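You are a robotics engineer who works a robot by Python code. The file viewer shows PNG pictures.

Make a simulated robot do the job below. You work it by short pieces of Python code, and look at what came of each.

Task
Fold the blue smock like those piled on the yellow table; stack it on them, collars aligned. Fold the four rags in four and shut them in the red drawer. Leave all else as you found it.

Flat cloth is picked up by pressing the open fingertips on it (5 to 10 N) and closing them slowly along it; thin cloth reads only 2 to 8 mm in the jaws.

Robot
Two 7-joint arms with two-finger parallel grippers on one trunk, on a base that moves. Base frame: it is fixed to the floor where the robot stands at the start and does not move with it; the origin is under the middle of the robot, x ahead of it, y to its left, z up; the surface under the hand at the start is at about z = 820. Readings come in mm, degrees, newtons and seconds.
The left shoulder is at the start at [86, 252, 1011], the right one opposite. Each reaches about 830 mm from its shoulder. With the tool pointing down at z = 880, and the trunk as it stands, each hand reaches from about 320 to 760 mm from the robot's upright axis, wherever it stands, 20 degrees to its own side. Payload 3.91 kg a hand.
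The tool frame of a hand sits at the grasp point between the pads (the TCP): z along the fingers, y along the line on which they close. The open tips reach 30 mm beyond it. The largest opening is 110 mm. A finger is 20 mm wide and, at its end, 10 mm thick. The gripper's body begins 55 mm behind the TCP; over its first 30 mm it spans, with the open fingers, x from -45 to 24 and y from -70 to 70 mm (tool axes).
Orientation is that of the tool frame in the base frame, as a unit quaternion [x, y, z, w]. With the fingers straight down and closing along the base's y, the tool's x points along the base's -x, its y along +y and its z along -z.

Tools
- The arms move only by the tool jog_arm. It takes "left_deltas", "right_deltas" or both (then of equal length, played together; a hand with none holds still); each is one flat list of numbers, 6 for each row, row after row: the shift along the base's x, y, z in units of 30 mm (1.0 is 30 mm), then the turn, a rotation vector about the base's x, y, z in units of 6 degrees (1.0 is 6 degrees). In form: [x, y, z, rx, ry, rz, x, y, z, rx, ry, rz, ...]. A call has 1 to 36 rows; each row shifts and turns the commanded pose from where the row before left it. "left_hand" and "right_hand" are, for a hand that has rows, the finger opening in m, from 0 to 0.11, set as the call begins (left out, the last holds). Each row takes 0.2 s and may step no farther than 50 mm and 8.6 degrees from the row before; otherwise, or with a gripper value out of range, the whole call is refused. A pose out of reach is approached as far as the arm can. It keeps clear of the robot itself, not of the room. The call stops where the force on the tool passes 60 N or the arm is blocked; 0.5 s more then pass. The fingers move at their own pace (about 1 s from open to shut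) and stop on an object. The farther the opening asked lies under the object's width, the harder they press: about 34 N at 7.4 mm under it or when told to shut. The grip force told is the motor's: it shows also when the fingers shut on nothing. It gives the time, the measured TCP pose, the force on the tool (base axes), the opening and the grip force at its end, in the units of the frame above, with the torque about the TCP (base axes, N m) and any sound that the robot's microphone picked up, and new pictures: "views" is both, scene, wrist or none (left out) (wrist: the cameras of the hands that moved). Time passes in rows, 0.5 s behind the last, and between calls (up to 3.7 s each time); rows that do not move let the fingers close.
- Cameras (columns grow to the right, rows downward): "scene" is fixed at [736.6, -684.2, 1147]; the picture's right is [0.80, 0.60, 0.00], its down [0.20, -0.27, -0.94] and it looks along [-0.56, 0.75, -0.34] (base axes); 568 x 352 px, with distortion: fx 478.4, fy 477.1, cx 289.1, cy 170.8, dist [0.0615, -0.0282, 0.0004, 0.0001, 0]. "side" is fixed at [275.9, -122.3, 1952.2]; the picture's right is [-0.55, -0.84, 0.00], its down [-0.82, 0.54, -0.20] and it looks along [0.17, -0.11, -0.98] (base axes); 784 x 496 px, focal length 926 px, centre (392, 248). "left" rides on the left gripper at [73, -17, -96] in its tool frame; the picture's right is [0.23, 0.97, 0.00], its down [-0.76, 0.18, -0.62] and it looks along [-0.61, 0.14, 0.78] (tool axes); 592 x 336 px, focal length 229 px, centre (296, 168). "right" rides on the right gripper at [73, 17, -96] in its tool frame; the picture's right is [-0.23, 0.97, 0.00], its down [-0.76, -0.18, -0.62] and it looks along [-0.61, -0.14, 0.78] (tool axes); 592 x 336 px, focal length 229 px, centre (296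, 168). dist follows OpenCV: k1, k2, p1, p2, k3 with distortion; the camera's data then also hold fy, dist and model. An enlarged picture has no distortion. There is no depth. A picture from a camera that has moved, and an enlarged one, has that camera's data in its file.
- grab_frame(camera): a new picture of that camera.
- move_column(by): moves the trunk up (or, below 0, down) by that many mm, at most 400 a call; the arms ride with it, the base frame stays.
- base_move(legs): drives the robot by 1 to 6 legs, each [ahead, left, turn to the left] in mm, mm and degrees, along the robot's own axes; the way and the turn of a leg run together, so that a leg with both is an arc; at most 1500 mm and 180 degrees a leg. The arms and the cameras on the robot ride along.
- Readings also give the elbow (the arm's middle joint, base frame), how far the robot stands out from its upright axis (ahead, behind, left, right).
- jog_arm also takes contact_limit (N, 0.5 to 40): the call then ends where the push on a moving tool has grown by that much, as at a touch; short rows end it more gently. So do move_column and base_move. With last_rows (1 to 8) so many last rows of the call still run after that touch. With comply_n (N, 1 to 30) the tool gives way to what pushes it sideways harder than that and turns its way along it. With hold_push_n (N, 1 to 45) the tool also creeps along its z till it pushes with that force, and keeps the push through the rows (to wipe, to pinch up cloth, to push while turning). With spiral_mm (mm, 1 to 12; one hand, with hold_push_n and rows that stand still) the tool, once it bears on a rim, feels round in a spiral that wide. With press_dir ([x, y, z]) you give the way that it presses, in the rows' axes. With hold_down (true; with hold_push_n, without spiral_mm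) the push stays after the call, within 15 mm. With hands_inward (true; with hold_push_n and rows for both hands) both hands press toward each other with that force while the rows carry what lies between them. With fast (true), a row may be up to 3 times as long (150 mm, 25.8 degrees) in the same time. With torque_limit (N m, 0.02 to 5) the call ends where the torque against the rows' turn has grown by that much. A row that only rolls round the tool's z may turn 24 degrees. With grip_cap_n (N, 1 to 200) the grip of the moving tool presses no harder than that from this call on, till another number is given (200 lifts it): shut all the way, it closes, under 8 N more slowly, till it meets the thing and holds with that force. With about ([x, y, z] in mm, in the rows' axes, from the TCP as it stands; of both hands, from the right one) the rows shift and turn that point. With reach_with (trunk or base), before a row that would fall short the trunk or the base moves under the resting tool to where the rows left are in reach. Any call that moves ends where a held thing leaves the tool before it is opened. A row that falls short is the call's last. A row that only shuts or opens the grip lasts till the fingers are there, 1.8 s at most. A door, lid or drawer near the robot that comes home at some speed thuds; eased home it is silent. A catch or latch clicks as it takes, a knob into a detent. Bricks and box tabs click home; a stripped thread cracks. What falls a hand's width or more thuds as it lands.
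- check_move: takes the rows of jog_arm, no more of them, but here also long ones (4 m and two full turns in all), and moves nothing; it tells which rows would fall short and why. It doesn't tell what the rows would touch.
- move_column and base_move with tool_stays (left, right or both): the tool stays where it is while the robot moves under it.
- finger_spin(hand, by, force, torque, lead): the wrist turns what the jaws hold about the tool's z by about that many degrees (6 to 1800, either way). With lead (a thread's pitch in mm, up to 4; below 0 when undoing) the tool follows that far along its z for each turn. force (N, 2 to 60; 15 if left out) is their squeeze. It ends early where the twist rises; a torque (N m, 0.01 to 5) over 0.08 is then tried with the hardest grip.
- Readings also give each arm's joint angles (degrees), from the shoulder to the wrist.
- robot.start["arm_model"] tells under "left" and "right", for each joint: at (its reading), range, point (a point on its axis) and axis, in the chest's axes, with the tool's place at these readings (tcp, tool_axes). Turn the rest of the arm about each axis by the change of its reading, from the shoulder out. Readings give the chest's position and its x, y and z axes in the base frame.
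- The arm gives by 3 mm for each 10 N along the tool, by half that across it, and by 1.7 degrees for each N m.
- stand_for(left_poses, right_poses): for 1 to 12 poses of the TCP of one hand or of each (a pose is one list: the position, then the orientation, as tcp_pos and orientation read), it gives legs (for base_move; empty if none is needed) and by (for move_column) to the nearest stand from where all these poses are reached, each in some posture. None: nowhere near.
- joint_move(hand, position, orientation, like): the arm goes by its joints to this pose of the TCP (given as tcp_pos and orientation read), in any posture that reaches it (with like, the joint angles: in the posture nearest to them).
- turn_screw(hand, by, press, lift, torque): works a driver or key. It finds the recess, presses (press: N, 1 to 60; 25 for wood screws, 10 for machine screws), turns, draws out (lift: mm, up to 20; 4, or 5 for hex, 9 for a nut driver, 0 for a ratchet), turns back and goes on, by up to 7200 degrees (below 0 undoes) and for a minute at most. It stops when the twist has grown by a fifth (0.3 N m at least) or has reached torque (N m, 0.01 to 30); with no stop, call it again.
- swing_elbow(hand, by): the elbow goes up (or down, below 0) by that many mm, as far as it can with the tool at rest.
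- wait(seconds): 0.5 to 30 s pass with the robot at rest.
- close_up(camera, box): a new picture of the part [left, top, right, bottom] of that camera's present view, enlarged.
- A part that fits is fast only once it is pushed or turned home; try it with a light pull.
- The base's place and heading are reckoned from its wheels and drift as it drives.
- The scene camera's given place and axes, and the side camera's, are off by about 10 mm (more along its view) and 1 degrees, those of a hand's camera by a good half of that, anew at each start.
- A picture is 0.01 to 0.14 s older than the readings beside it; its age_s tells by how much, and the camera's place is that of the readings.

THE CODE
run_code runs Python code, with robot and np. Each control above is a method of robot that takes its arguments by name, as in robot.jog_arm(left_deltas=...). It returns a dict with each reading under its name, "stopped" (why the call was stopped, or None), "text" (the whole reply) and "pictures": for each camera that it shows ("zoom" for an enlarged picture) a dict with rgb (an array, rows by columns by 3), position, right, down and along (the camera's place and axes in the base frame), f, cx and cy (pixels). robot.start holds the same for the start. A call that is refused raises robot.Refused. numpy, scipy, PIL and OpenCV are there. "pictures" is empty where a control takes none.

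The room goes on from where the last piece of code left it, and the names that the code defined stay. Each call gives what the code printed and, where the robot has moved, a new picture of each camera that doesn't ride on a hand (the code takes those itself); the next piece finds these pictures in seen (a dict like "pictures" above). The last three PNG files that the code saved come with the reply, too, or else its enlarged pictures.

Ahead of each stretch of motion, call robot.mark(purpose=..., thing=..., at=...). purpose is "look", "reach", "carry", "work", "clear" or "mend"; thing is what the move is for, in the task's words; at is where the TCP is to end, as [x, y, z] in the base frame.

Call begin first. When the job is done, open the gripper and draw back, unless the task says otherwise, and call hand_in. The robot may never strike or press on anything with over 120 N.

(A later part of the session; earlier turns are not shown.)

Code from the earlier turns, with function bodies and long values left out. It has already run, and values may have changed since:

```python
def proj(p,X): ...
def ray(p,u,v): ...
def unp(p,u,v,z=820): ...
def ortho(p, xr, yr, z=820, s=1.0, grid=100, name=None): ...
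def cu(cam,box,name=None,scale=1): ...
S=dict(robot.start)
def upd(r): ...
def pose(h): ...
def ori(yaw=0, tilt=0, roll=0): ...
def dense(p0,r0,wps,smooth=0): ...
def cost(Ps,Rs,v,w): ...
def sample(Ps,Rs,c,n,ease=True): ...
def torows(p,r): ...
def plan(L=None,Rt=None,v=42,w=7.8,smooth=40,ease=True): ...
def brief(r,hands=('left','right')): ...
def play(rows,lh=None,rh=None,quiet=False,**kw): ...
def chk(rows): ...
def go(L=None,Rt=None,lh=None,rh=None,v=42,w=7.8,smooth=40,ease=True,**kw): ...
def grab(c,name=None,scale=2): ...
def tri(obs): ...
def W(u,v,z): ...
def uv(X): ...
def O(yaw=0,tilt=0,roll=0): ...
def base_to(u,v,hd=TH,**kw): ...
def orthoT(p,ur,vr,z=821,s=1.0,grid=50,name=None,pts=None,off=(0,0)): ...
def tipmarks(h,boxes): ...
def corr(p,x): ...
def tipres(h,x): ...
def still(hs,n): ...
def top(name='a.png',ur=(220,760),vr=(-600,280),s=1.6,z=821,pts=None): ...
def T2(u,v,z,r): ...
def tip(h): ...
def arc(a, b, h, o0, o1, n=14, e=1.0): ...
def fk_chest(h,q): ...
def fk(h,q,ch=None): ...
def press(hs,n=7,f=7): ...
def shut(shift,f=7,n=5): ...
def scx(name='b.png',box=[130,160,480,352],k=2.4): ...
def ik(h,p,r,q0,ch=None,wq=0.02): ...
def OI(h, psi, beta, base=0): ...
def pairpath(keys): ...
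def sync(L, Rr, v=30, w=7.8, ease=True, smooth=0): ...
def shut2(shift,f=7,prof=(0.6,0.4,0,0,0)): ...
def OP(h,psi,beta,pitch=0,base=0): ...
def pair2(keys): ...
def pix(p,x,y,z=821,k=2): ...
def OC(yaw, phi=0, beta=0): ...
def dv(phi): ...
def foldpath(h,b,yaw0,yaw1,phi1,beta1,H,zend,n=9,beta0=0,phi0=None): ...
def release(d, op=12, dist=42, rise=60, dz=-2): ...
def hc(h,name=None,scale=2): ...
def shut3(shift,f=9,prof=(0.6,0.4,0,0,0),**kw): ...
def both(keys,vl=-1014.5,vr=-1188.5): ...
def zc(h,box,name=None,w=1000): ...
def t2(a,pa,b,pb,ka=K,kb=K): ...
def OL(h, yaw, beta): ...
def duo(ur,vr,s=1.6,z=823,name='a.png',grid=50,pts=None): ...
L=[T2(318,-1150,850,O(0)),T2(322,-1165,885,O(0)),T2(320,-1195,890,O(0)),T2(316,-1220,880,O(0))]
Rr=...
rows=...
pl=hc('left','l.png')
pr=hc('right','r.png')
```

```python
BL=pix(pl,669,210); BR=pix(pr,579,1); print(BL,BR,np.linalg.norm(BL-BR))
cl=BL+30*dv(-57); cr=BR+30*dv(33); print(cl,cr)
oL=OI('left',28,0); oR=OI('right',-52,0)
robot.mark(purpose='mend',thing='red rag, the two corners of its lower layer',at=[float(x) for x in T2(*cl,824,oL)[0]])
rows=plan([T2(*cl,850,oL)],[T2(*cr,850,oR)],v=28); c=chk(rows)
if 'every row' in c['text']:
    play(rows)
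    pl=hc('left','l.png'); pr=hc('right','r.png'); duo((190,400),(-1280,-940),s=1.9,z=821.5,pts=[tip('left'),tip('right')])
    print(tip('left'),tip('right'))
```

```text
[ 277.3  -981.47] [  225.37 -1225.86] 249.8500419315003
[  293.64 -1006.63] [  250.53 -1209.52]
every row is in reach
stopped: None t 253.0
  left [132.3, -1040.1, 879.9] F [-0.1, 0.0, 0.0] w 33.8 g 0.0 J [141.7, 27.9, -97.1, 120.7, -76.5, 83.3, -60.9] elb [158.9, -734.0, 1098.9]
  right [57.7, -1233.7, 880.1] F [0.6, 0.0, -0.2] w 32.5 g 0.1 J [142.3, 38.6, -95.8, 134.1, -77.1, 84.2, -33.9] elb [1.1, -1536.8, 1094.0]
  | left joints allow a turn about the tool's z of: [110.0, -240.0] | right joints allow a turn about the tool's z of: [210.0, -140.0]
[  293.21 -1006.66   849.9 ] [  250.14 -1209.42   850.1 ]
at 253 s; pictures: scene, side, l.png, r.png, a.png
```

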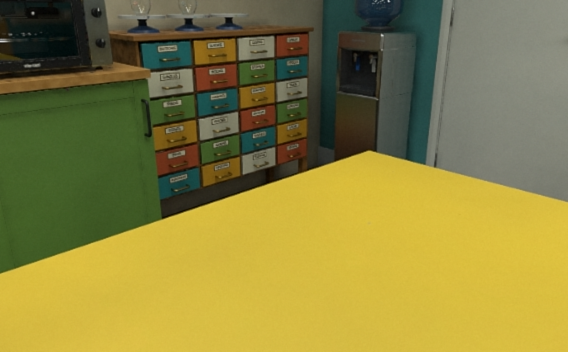

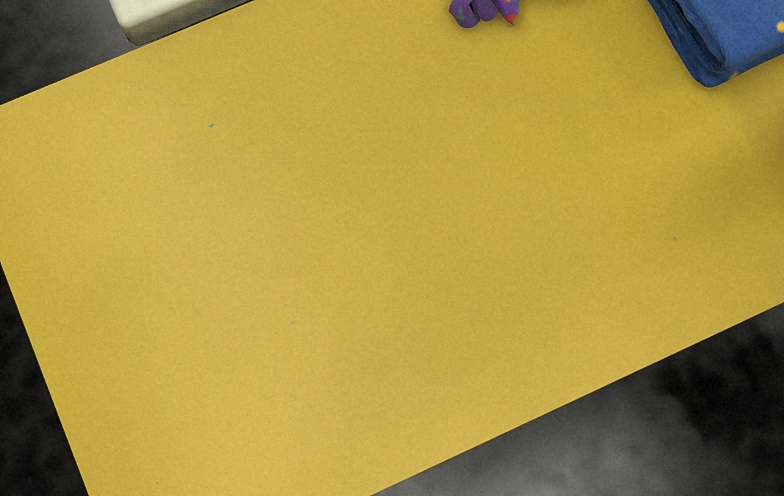

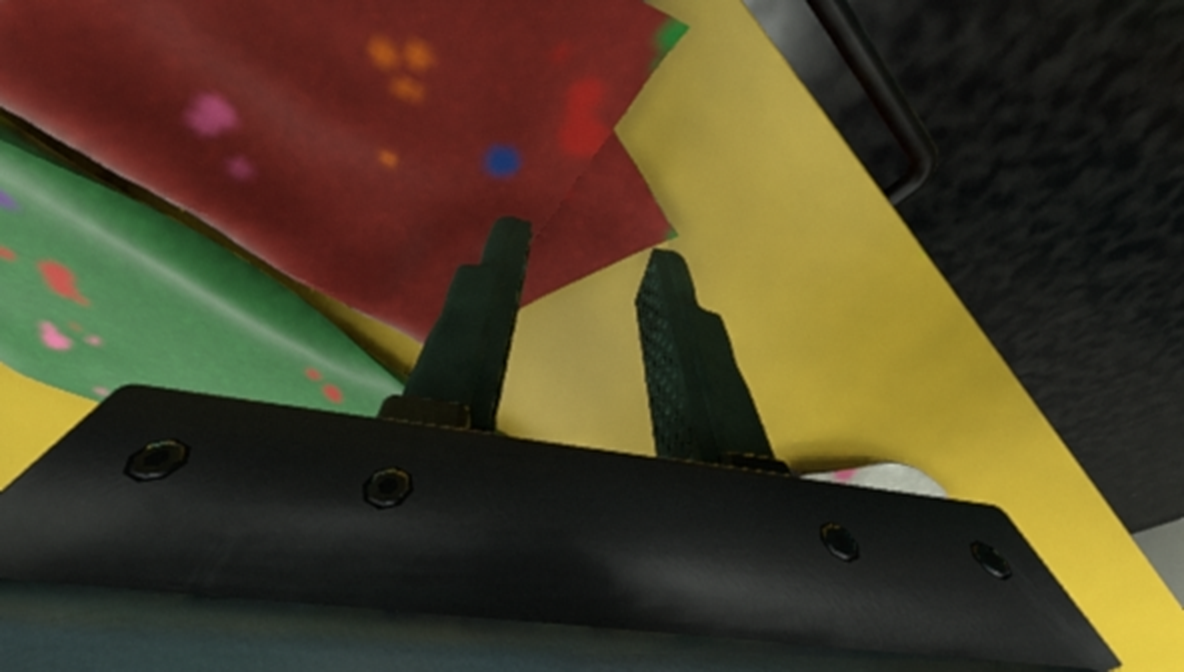

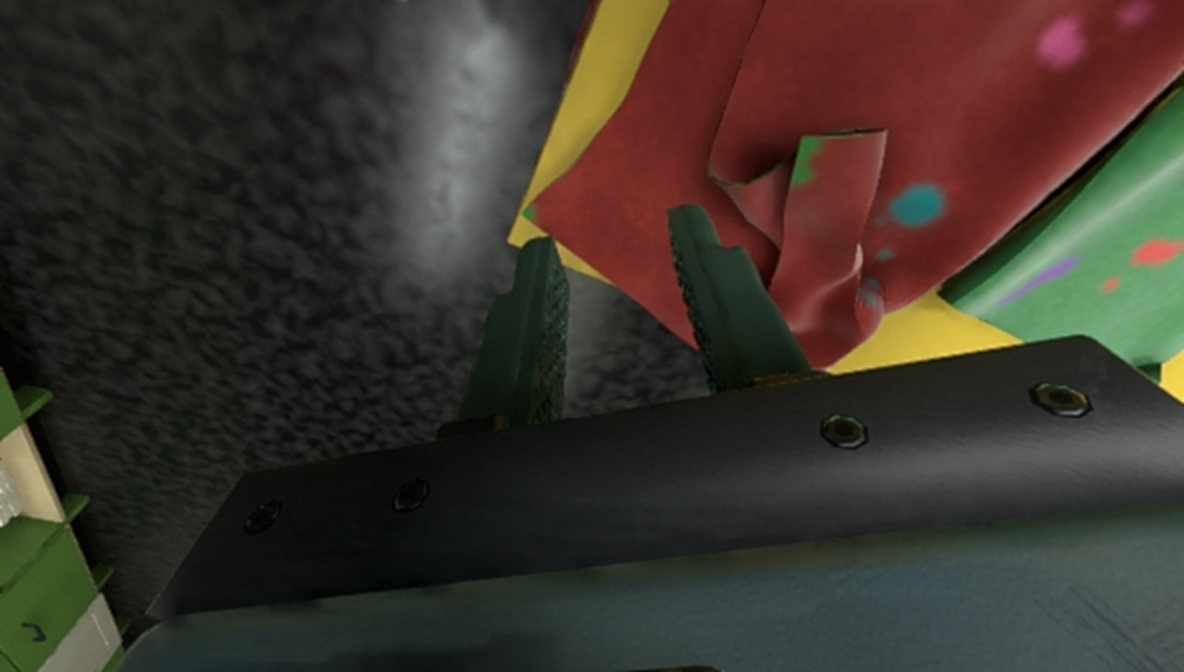

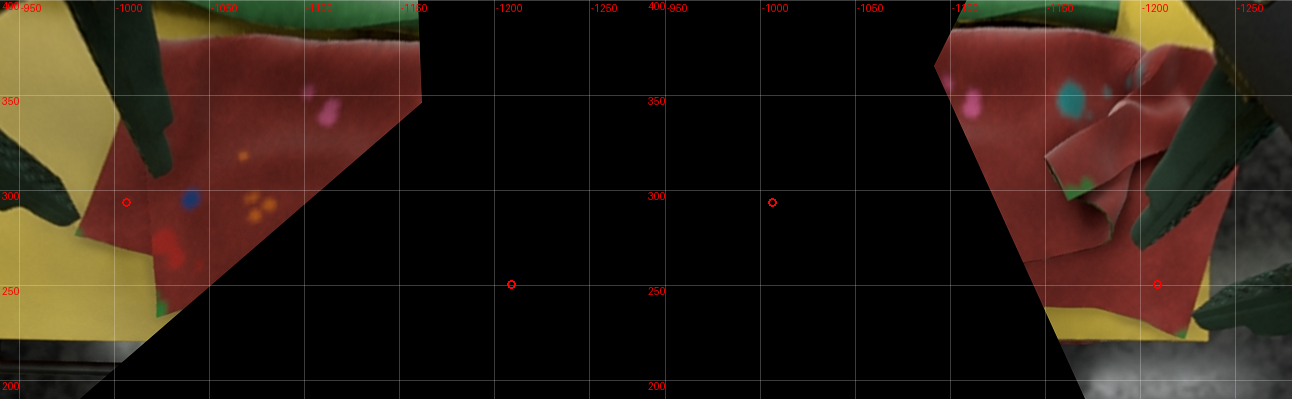

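```python
BL=pix(pl,678,237); BR=pix(pr,520,212); print(BL,BR)
cl=BL+28.5*dv(-49); cr=BR+30*dv(35)
oL=OI('left',41,0); oR=OI('right',-53,0)
robot.mark(purpose='mend',thing='red rag, pinch the two lower corners',at=[float(x) for x in T2(*cl,822,oL)[0]])
go([T2(*cl,824,oL)],[T2(*cr,824,oR)],v=14,w=6)
press(['left','right'],6,9)
shut2({'left':13*dv(-49),'right':13*dv(37)},9)
print(tip('left'),tip('right'))
pl=hc('left','l.png'); pr=hc('right','r.png')
```

```text
[ 276.95 -978.71] [  221.21 -1222.94]
stopped: None t 254.1
  left [136.2, -1034.4, 854.4] F [-0.1, -0.3, -0.1] w 33.8 g 0.0 J [140.3, 28.6, -100.7, 121.8, -80.2, 80.2, -48.0] elb [160.0, -730.0, 1091.0]
  right [54.6, -1229.3, 853.8] F [0.6, 0.0, 0.3] w 32.5 g 0.1 J [139.2, 37.3, -98.3, 134.8, -81.5, 82.5, -31.0] elb [10.0, -1531.9, 1081.2]
  | left joints allow a turn about the tool's z of: [120.0, -230.0] | right joints allow a turn about the tool's z of: [210.0, -140.0]
stopped: None t 255.5
  left [135.8, -1034.5, 850.2] F [0.1, 1.2, 9.1] w 33.8 g 0.0 J [139.8, 28.7, -101.0, 121.9, -81.2, 79.8, -47.9] elb [160.0, -730.2, 1088.0]
  right [54.3, -1229.5, 849.7] F [0.1, -1.0, 8.0] w 32.5 g 0.1 J [138.6, 37.3, -98.7, 135.0, -82.6, 82.3, -30.7] elb [10.0, -1531.9, 1076.9]
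  | left joints allow a turn about the tool's z of: [120.0, -230.0] | right joints allow a turn about the tool's z of: [210.0, -140.0]
stopped: None t 256.7
  left [142.2, -1045.8, 850.1] F [-1.2, -0.4, 8.7] w 3.6 g 3.9 J [139.3, 26.7, -100.7, 119.2, -80.8, 80.1, -48.7] elb [164.0, -740.9, 1087.0]
  right [64.8, -1222.8, 849.7] F [-0.7, 0.0, 7.9] w 0.0 g 26.6 J [138.1, 35.7, -98.4, 132.5, -82.5, 82.4, -31.6] elb [17.0, -1525.1, 1077.0]
  | left joints allow a turn about the tool's z of: [120.0, -230.0] | right joints allow a turn about the tool's z of: [210.0, -140.0]
[  304.21 -1010.74   820.1 ] [  255.35 -1197.63   819.7 ]
at 257 s; pictures: scene, side, l.png, r.png
```

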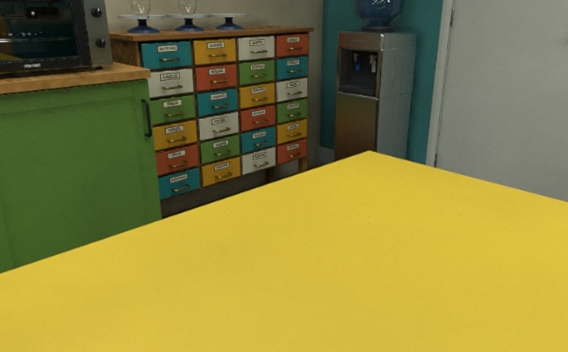

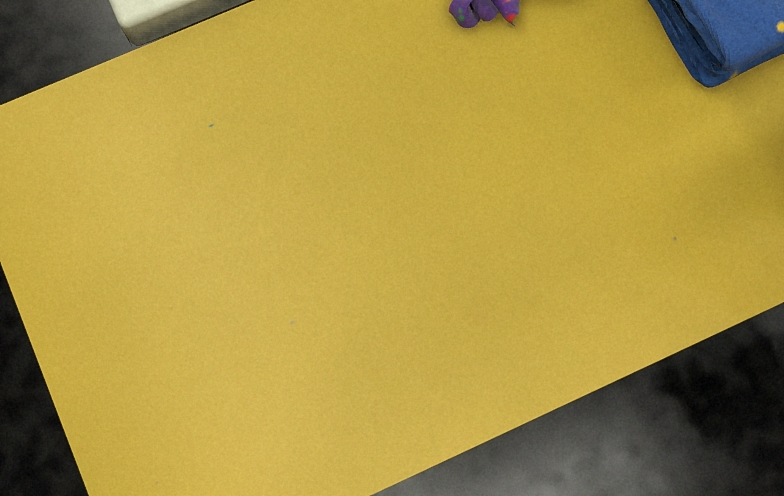

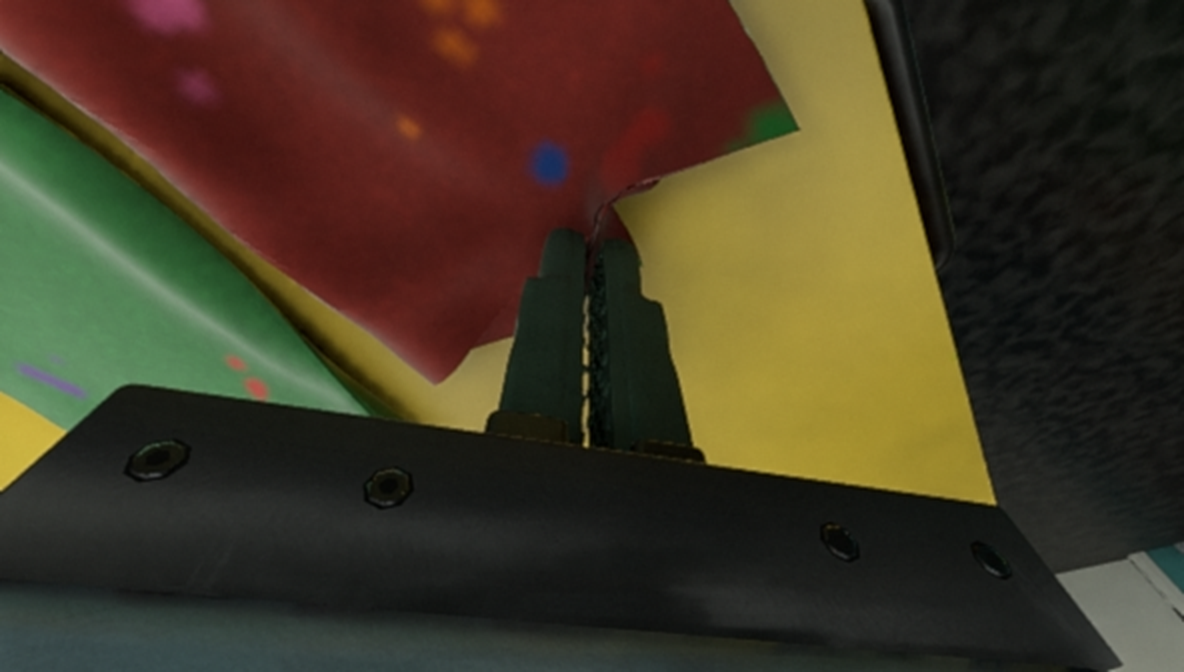

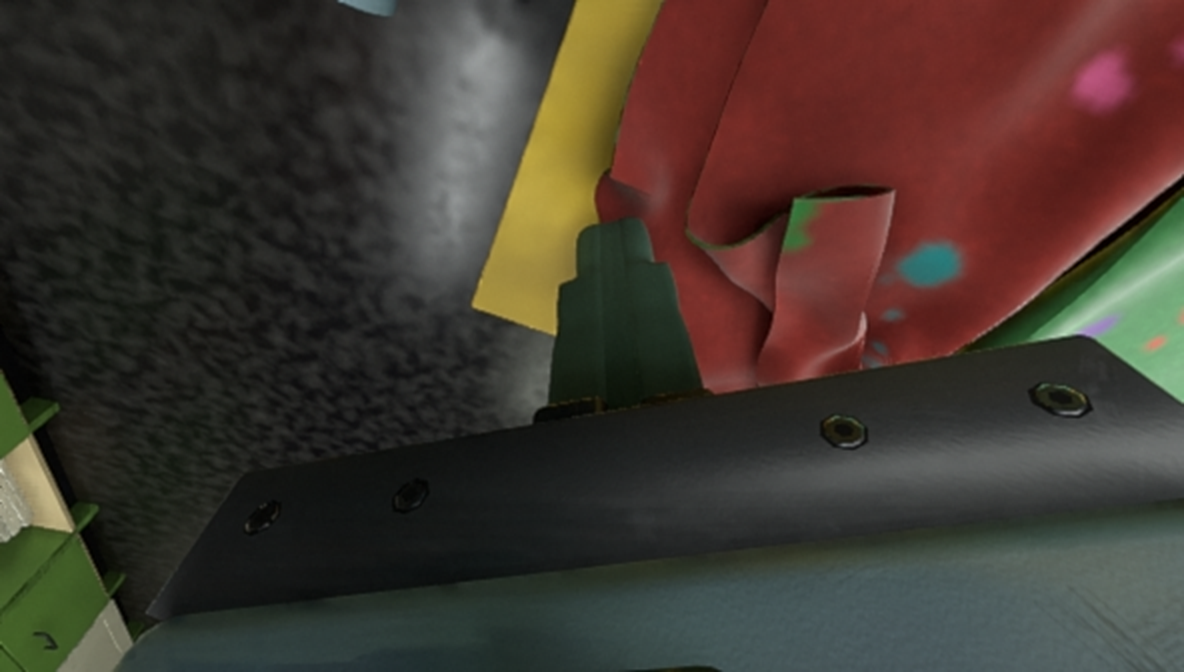

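```python
print('closed: M',S['left_moment'],S['right_moment'],S['left_contact_force'],S['right_contact_force'])
def open2(shift,op,f=6,prof=(0.6,0.4,0,0)):
    rows={h:np.array([np.r_[W(*d,0)/30*k,0,0,0] for k in prof]) for h,d in shift.items()}
    return play(rows,lh=op if 'left' in rows else None,rh=op if 'right' in rows else None,hold_push_n=f)
def bal(h):
    r=pose(h)[1]; M=r.inv().apply(S[h+'_moment']); F=r.inv().apply(S[h+'_contact_force']); return M.round(3),F.round(1)
print(bal('left'),bal('right'))
robot.mark(purpose='mend',thing='red rag, undo both pinches')
open2({'left':-13*dv(-49),'right':-12*dv(37)},34,8)
print(bal('left'),bal('right'),tip('left'),tip('right'))
print([np.round(pose(h)[1].apply([0,1,0]),4) for h in('left','right')])
pl=hc('left','l.png'); pr=hc('right','r.png')
```

```text
closed: M [-0.05, 0.02, -0.02] [-0.04, 0.08, 0.01] [-1.2, -0.4, 8.7] [-0.7, 0.0, 7.9]
(array([0.03, 0.04, 0.02]), array([ 1.2,  0.2, -8.7])) (array([ 0.09,  0.  , -0.01]), array([ 0.3, -0.6, -7.9]))
stopped: None t 257.8
  left [136.0, -1035.2, 850.0] F [1.3, -1.5, 9.7] w 33.4 g 0.1 J [139.5, 28.8, -100.7, 122.0, -81.4, 79.9, -47.7] elb [161.0, -728.9, 1087.1]
  right [55.4, -1228.3, 849.7] F [2.0, 1.2, 6.5] w 33.6 g 0.0 J [138.3, 37.2, -98.3, 134.9, -82.8, 82.4, -30.7] elb [11.0, -1532.0, 1076.2]
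  | left joints allow a turn about the tool's z of: [120.0, -230.0] | right joints allow a turn about the tool's z of: [200.0, -140.0]
(array([ 0.04,  0.01, -0.  ]), array([-0.3, -2.1, -9.7])) (array([ 0.05, -0.05, -0.02]), array([ 0.1,  2.4, -6.5])) [  296.53 -1001.46   820.  ] [  247.  -1204.5   819.7]
[array([-0.53,  0.85, -0.01]), array([0.88, 0.47, 0.  ])]
at 258 s; pictures: scene, side, l.png, r.png
```

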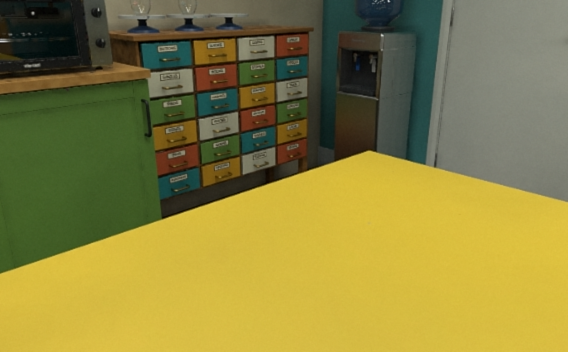

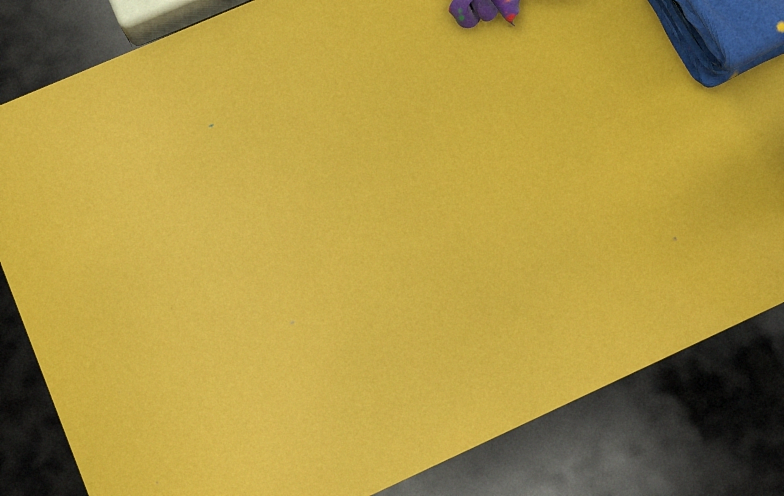

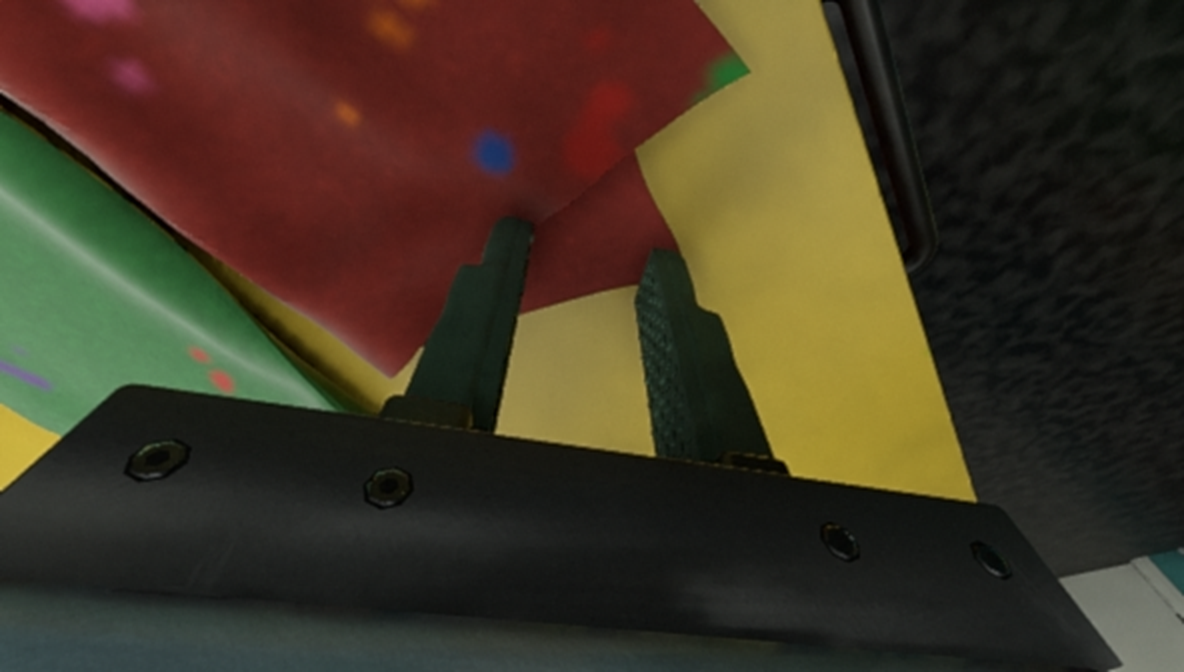

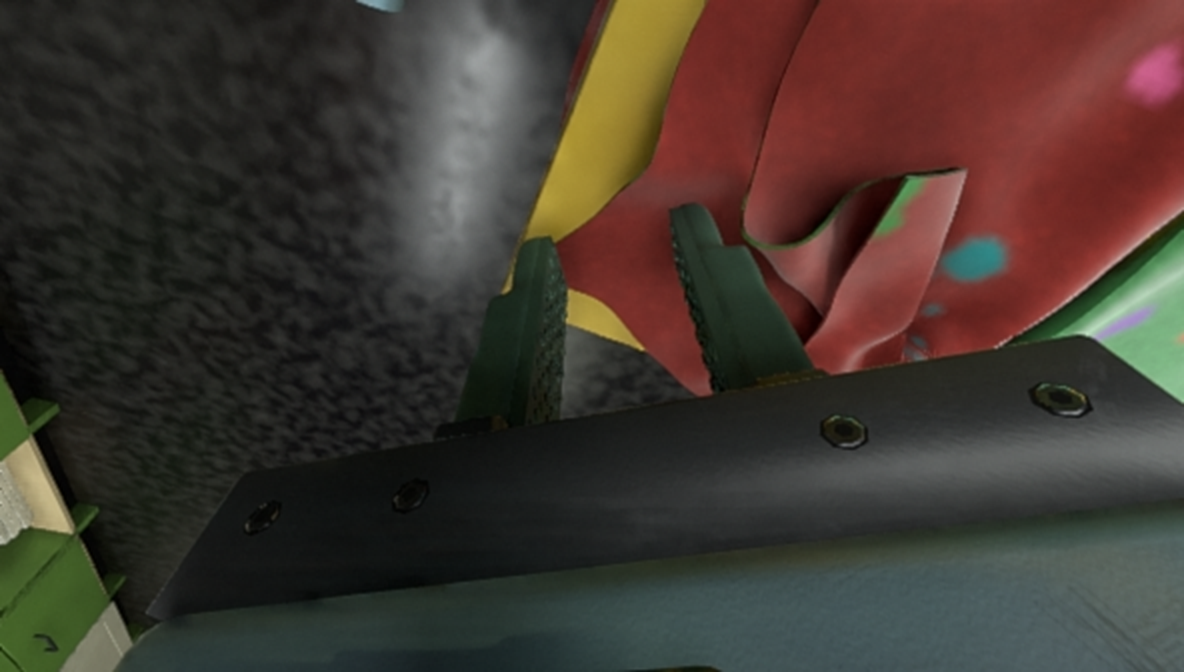

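```python
oL=OI('left',75,0); oR=OI('right',-102,0)
robot.mark(purpose='mend',thing='red rag, the two lower corners, square to the hem',at=[float(x) for x in T2(301,-995,824,oL)[0]])
a=tip('left'); b=tip('right')
rows=sync([T2(a[0],a[1],838,OI('left',43,0)),T2(301,-995,848,oL)],[T2(b[0],b[1],838,OI('right',-55,0)),T2(254,-1217,848,oR)],v=16,w=8.3)
c=chk(rows); play(rows,lh=37,rh=37)
pl=hc('left','l.png'); pr=hc('right','r.png'); duo((190,400),(-1280,-940),s=1.9,z=821.5,pts=[tip('left'),tip('right')])
```

```text
every row is in reach
stopped: None t 260.1
  left [141.8, -1029.0, 873.9] F [0.0, -0.2, -0.1] w 37.4 g 0.0 J [144.1, 29.4, -101.2, 120.4, -75.6, 80.7, -16.8] elb [154.2, -724.9, 1108.1]
  right [60.5, -1242.4, 874.1] F [0.3, 0.2, -0.1] w 36.5 g 0.0 J [143.1, 40.1, -98.4, 133.8, -77.2, 82.7, 13.9] elb [-5.9, -1543.1, 1095.1]
  | left joints allow a turn about the tool's z of: [150.0, -200.0] | right joints allow a turn about the tool's z of: [160.0, -190.0]
at 260 s; pictures: scene, side, l.png, r.png, a.png
```

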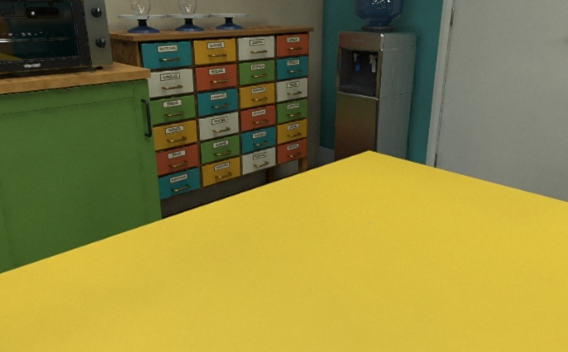

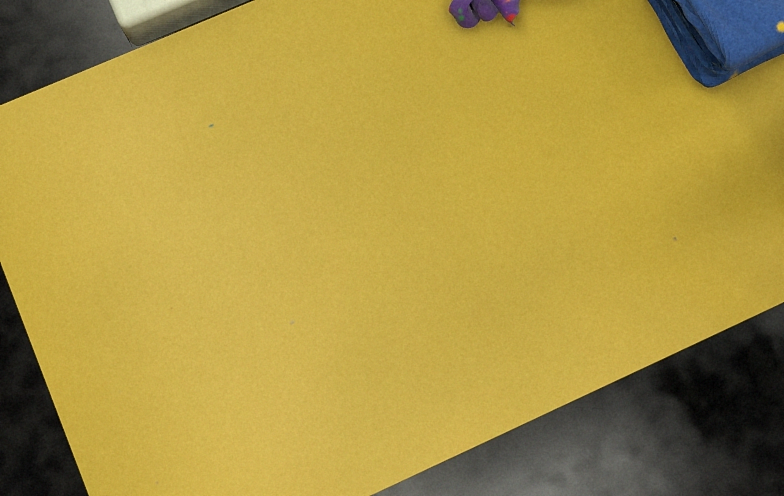

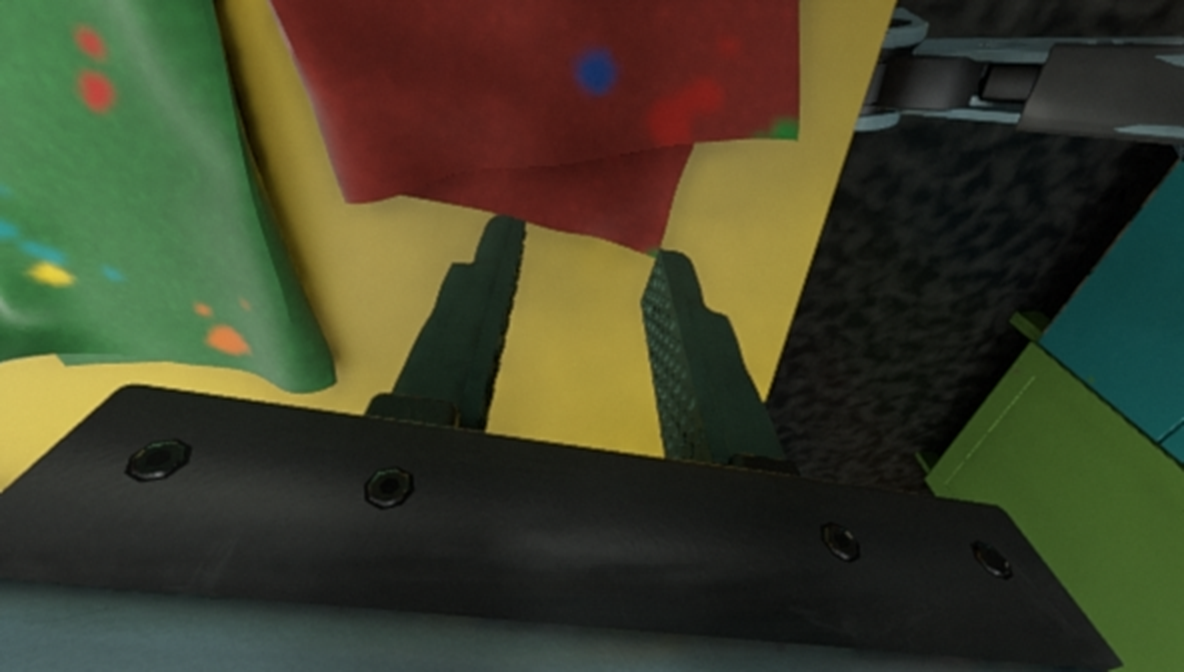

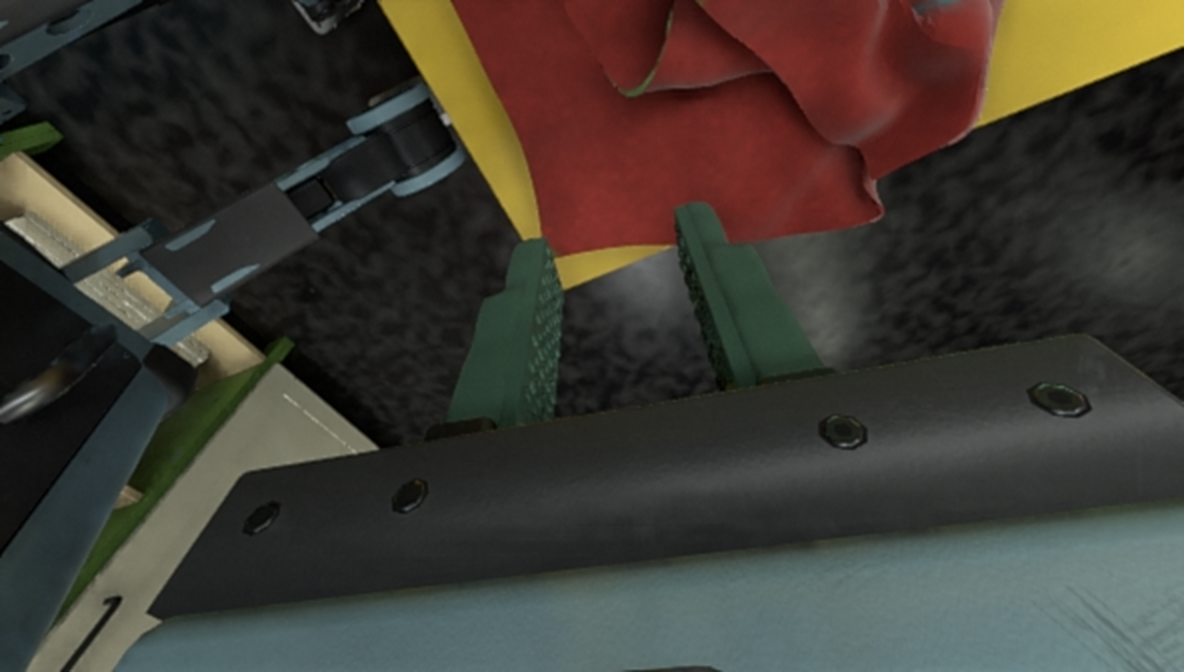

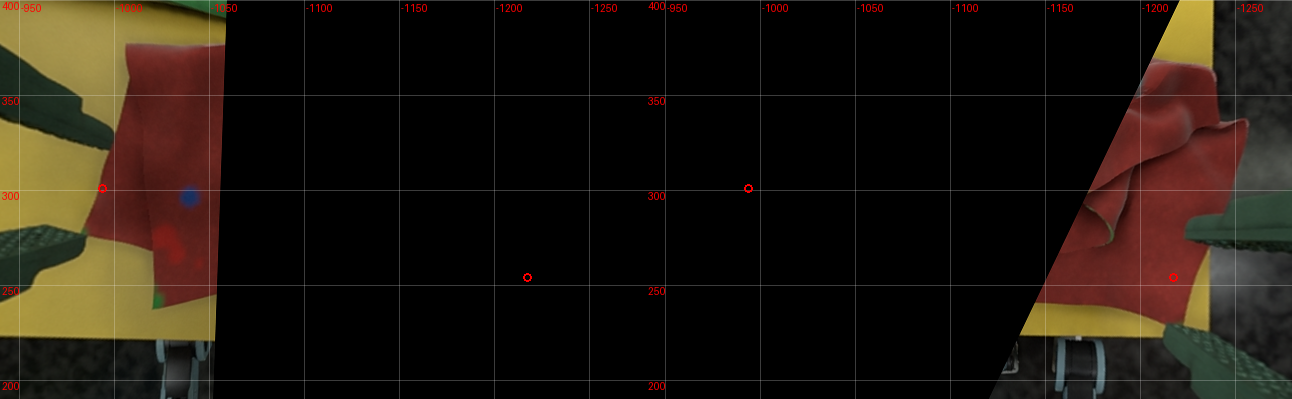

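```python
robot.mark(purpose='mend',thing='red rag, pinch the two lower corners',at=[float(x) for x in T2(318,-1000,821,oL)[0]])
go([T2(304,-996.5,823,oL)],[T2(261,-1217,823,oR)],v=14,w=6,quiet=True)
press(['left','right'],5,9); print(bal('left'),bal('right'))
shut2({'left':15*dv(-15),'right':15*dv(-12)},9)
print(tip('left'),tip('right'))
pl=hc('left','l.png'); pr=hc('right','r.png')
```

```text
stopped: None t 262.1
  left [143.6, -1032.3, 849.7] F [-0.8, 0.0, 10.1] w 37.4 g 0.1 J [141.5, 28.7, -102.8, 120.5, -79.6, 78.8, -15.8] elb [158.9, -729.0, 1093.9]
  right [67.6, -1242.6, 849.9] F [2.1, 0.6, 9.5] w 36.5 g 0.0 J [140.1, 39.4, -100.5, 133.3, -82.4, 81.5, 14.1] elb [1.1, -1541.0, 1081.1]
  | left joints allow a turn about the tool's z of: [150.0, -200.0] | right joints allow a turn about the tool's z of: [160.0, -180.0]
(array([-0.12,  0.04,  0.  ]), array([  0.3,   0.7, -10.1])) (array([-0.04, -0.09, -0.02]), array([ 1.3,  1.8, -9.5]))
stopped: None t 263.4
  left [157.2, -1038.3, 849.7] F [-0.8, -0.4, 8.8] w 2.4 g 33.8 J [140.9, 28.0, -102.7, 117.5, -79.8, 79.0, -17.6] elb [160.8, -734.0, 1091.9]
  right [81.5, -1248.3, 849.8] F [1.2, 0.0, 10.7] w 2.8 g 7.8 J [139.6, 40.0, -100.4, 131.0, -82.8, 81.9, 11.3] elb [-1.1, -1544.0, 1078.0]
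  | left joints allow a turn about the tool's z of: [150.0, -200.0] | right joints allow a turn about the tool's z of: [160.0, -180.0]
[  317.73 -1001.05   819.7 ] [  276.16 -1220.15   819.8 ]
at 264 s; pictures: scene, side, l.png, r.png
```

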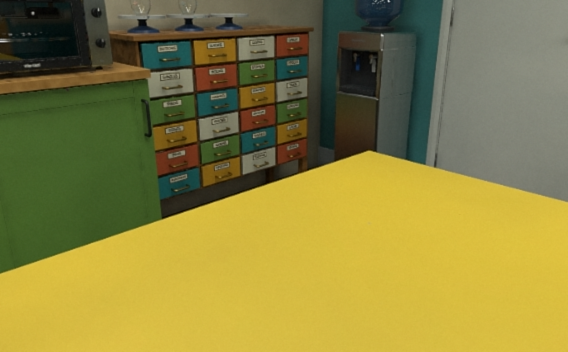

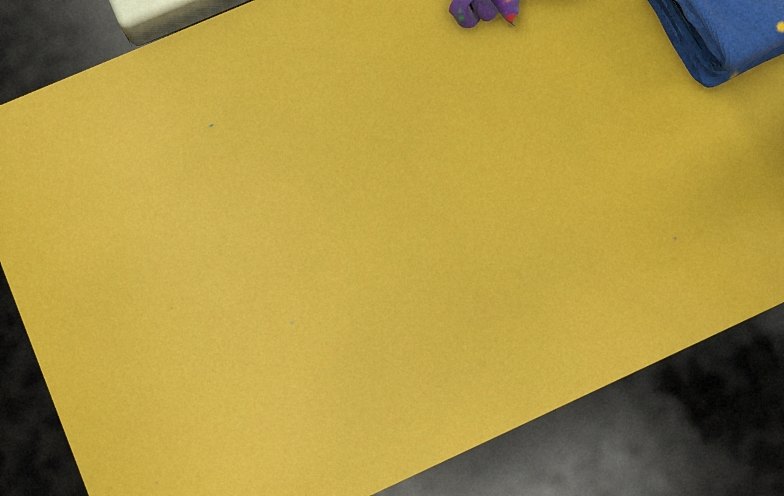

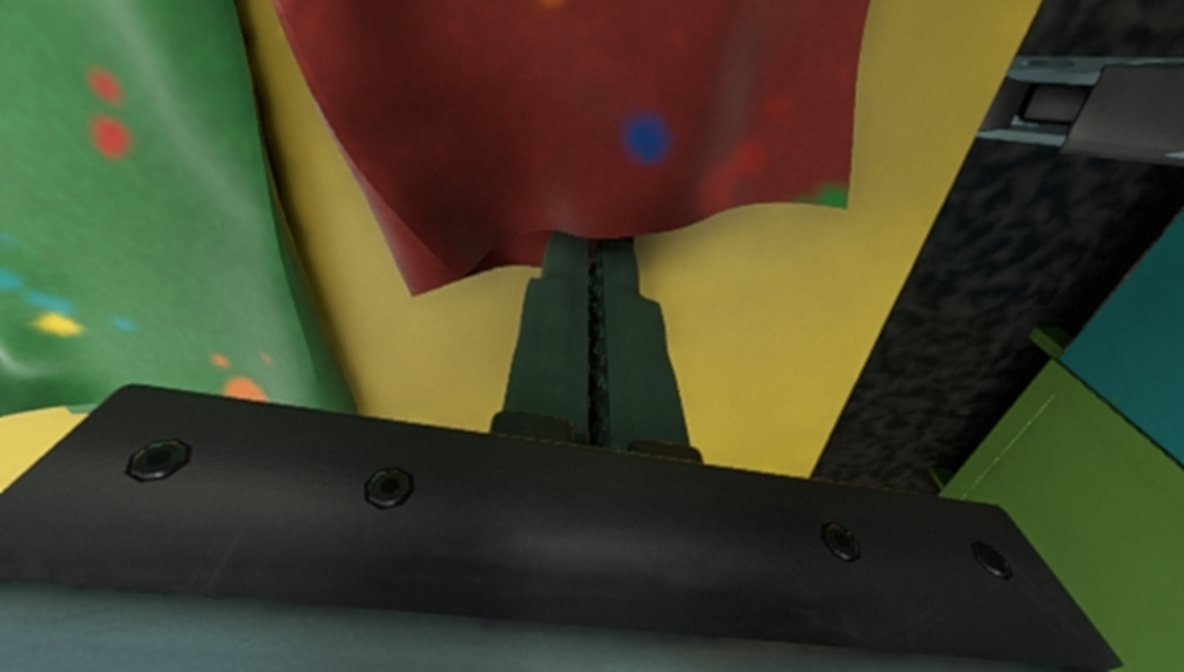

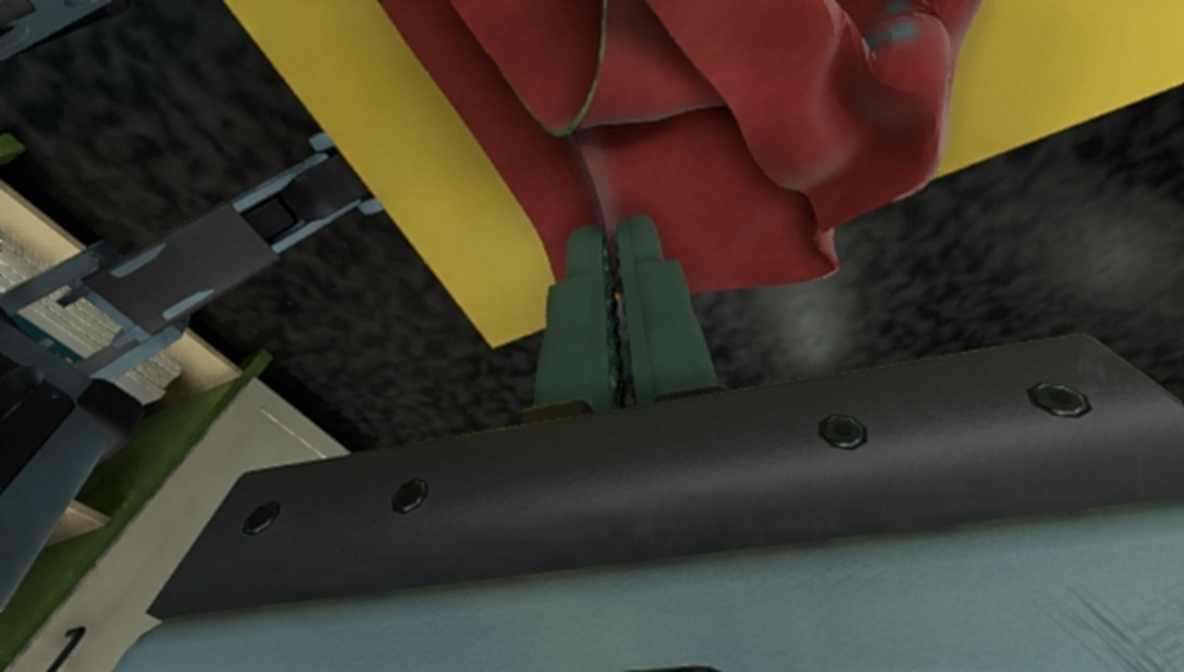

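```python
def pr3(u,vm,z,hf,pitch=0,rot=0,beta=0,psi=90,dz=0):
    c=np.array([u,vm]); d=dv(90+rot)*hf
    return T2(*(c+d),z+dz,OP('left',psi,beta,pitch,rot)),T2(*(c-d),z-dz,OP('right',-psi,beta,pitch,rot))
def pk(keys):
    P=[pr3(*k) for k in keys]; return [p[0] for p in P],[p[1] for p in P]
L,Rr=pk([(290,-1110,845,111.5,0,-11,0,88),(262,-1108,900,111.5,0,-6,0,89,8),(255,-1107,980,111.5,0,-2,0,90,10),(265,-1106,1075,111.5,-5,0,0,90,0)])
robot.mark(purpose='mend',thing='red rag, let it hang open',at=[float(x) for x in L[-1][0]])
rows=sync(L,Rr,v=36); c=chk(rows)
if 'every row' in c['text']:
    play(rows)
    pl=hc('left','l.png'); pr=hc('right','r.png')
```

```text
left hand would fall short: row 6, 9, 10 (row 6: the arm would meet the robot's body; short by 7.0 mm and 0.0 degrees; the last pose is in reach with the trunk moved by 50.0 mm; with reach_with the robot looks for a place from which the rows are in reach)
at 264 s; pictures: scene, side
```

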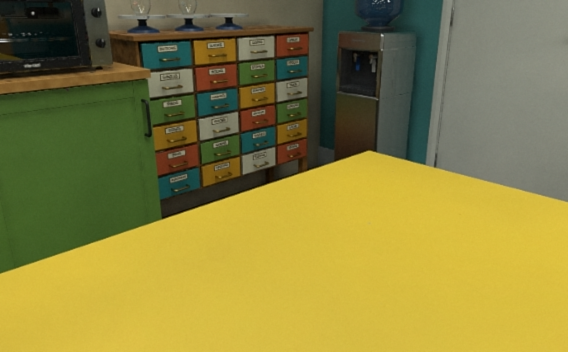

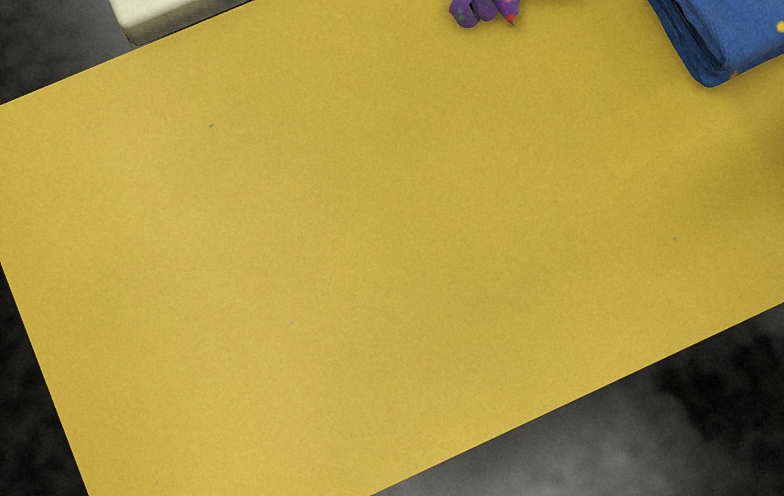

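```python
def ok(rows,show=False):
    a={h+'_deltas':[float(round(x,5)) for x in v[:36].ravel()] for h,v in rows.items()}
    t=robot.check_move(**a)['text']
    if 'every row' not in t or show: print(t[:600])
    return 'every row' in t
for be,pi,uu in((12,-8,275),(18,-10,280),(20,0,300)):
    L,Rr=pk([(292,-1110,845,111.5,0,-11,2,88),(272,-1108,900,111.5,pi/2,-6,be/2,89,8),(uu-5,-1107,980,111.5,pi,-2,be,90,10),(uu,-1106,1075,111.5,pi,0,be,90,0)])
    rows=sync(L,Rr,v=36)
    if ok(rows):
        print('go',be,pi,uu)
        robot.mark(purpose='mend',thing='red rag, let it hang open',at=[float(x) for x in L[-1][0]])
        play(rows); pl=hc('left','l.png'); pr=hc('right','r.png'); break
```

```text
go 12 -8 275
stopped: None t 266.0
  left [121.0, -1018.8, 1100.8] F [0.1, -0.1, 0.0] w 2.3 g 33.8 J [156.1, 33.2, -79.7, 103.9, -46.2, 98.0, -8.2] elb [117.1, -699.0, 1171.9]
  right [83.8, -1252.6, 1100.1] F [1.0, 0.5, 0.1] w 2.8 g 7.2 J [155.5, 40.4, -79.1, 106.1, -45.5, 101.4, -11.5] elb [-35.1, -1540.0, 1158.1]
  | left joints allow a turn about the tool's z of: [10.0, -190.0] | right joints allow a turn about the tool's z of: [190.0, -30.0]
at 268 s; pictures: scene, side, l.png, r.png
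```

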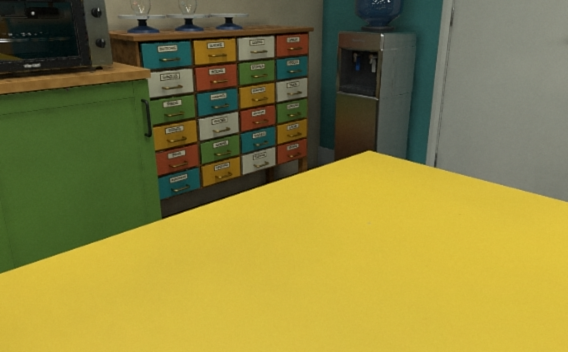

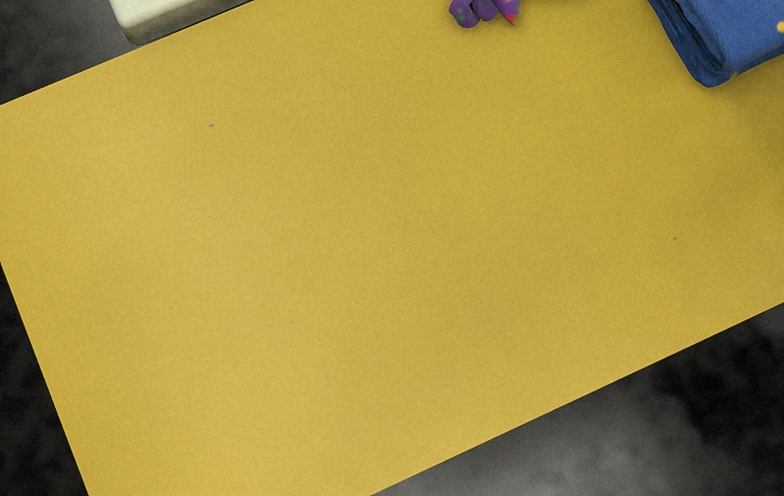

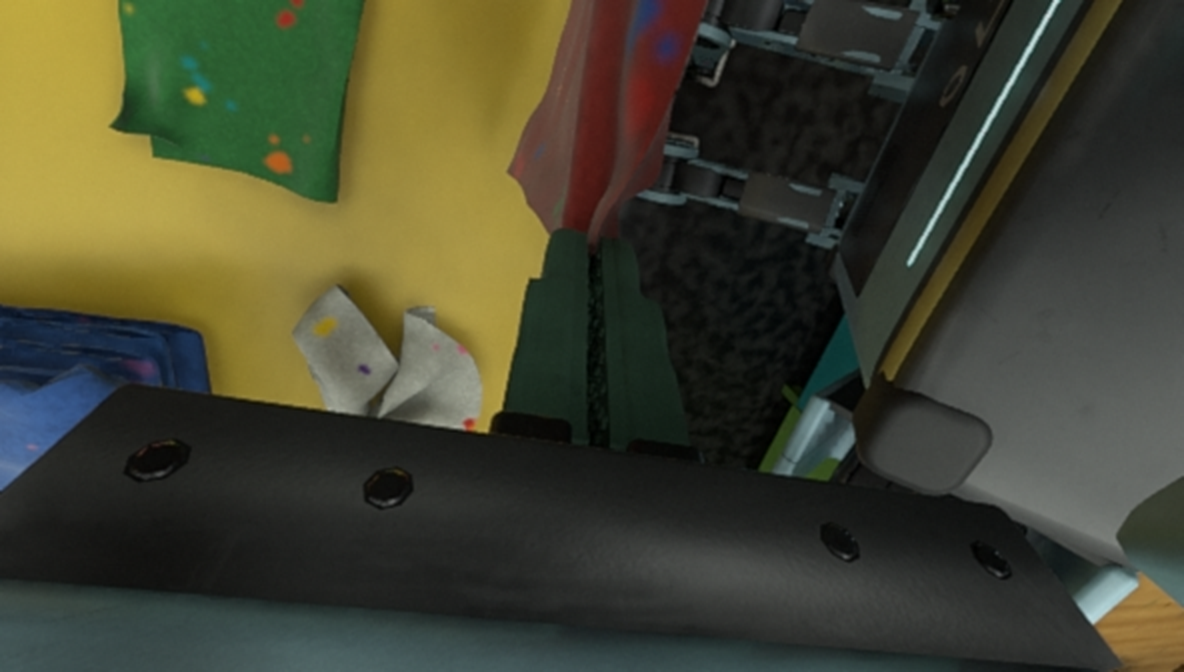

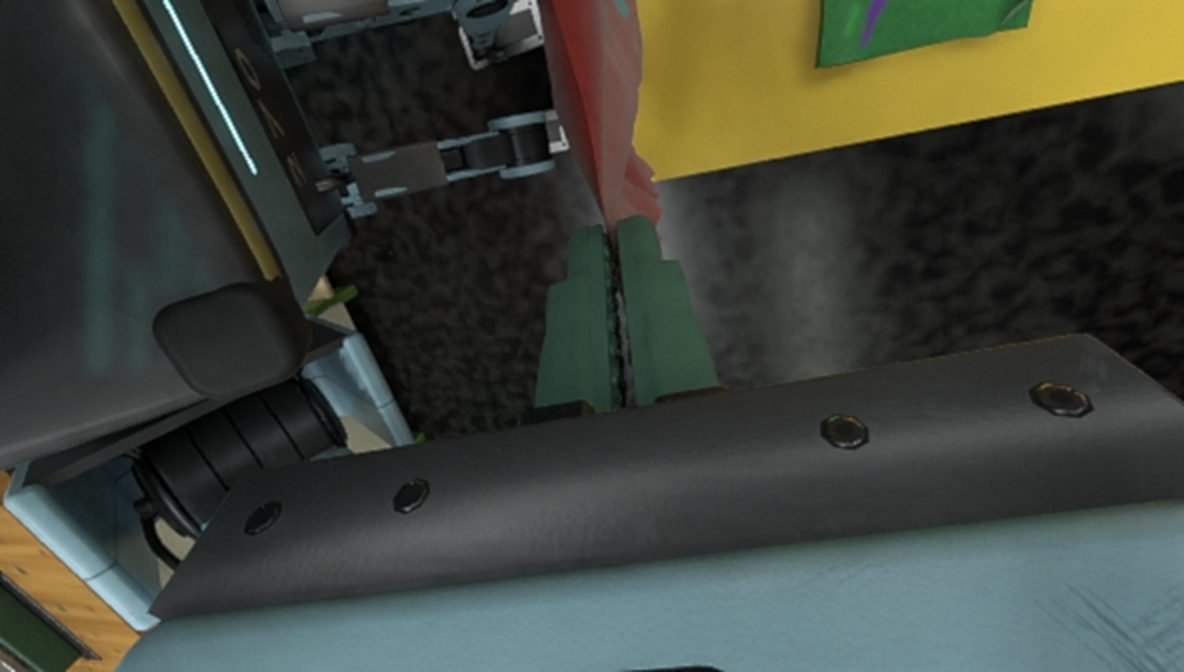

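```python
z1=zc('left',[200,0,420,125],'a.png'); z2=zc('right',[200,0,420,125],'b.png')
print(S['chest position'],uv(S['chest position']))
```

```text
[-210.2, -1061.3, 1026.3] [  -41.59 -1081.12  1026.3 ]
at 271 s; pictures: a.png, b.png
```

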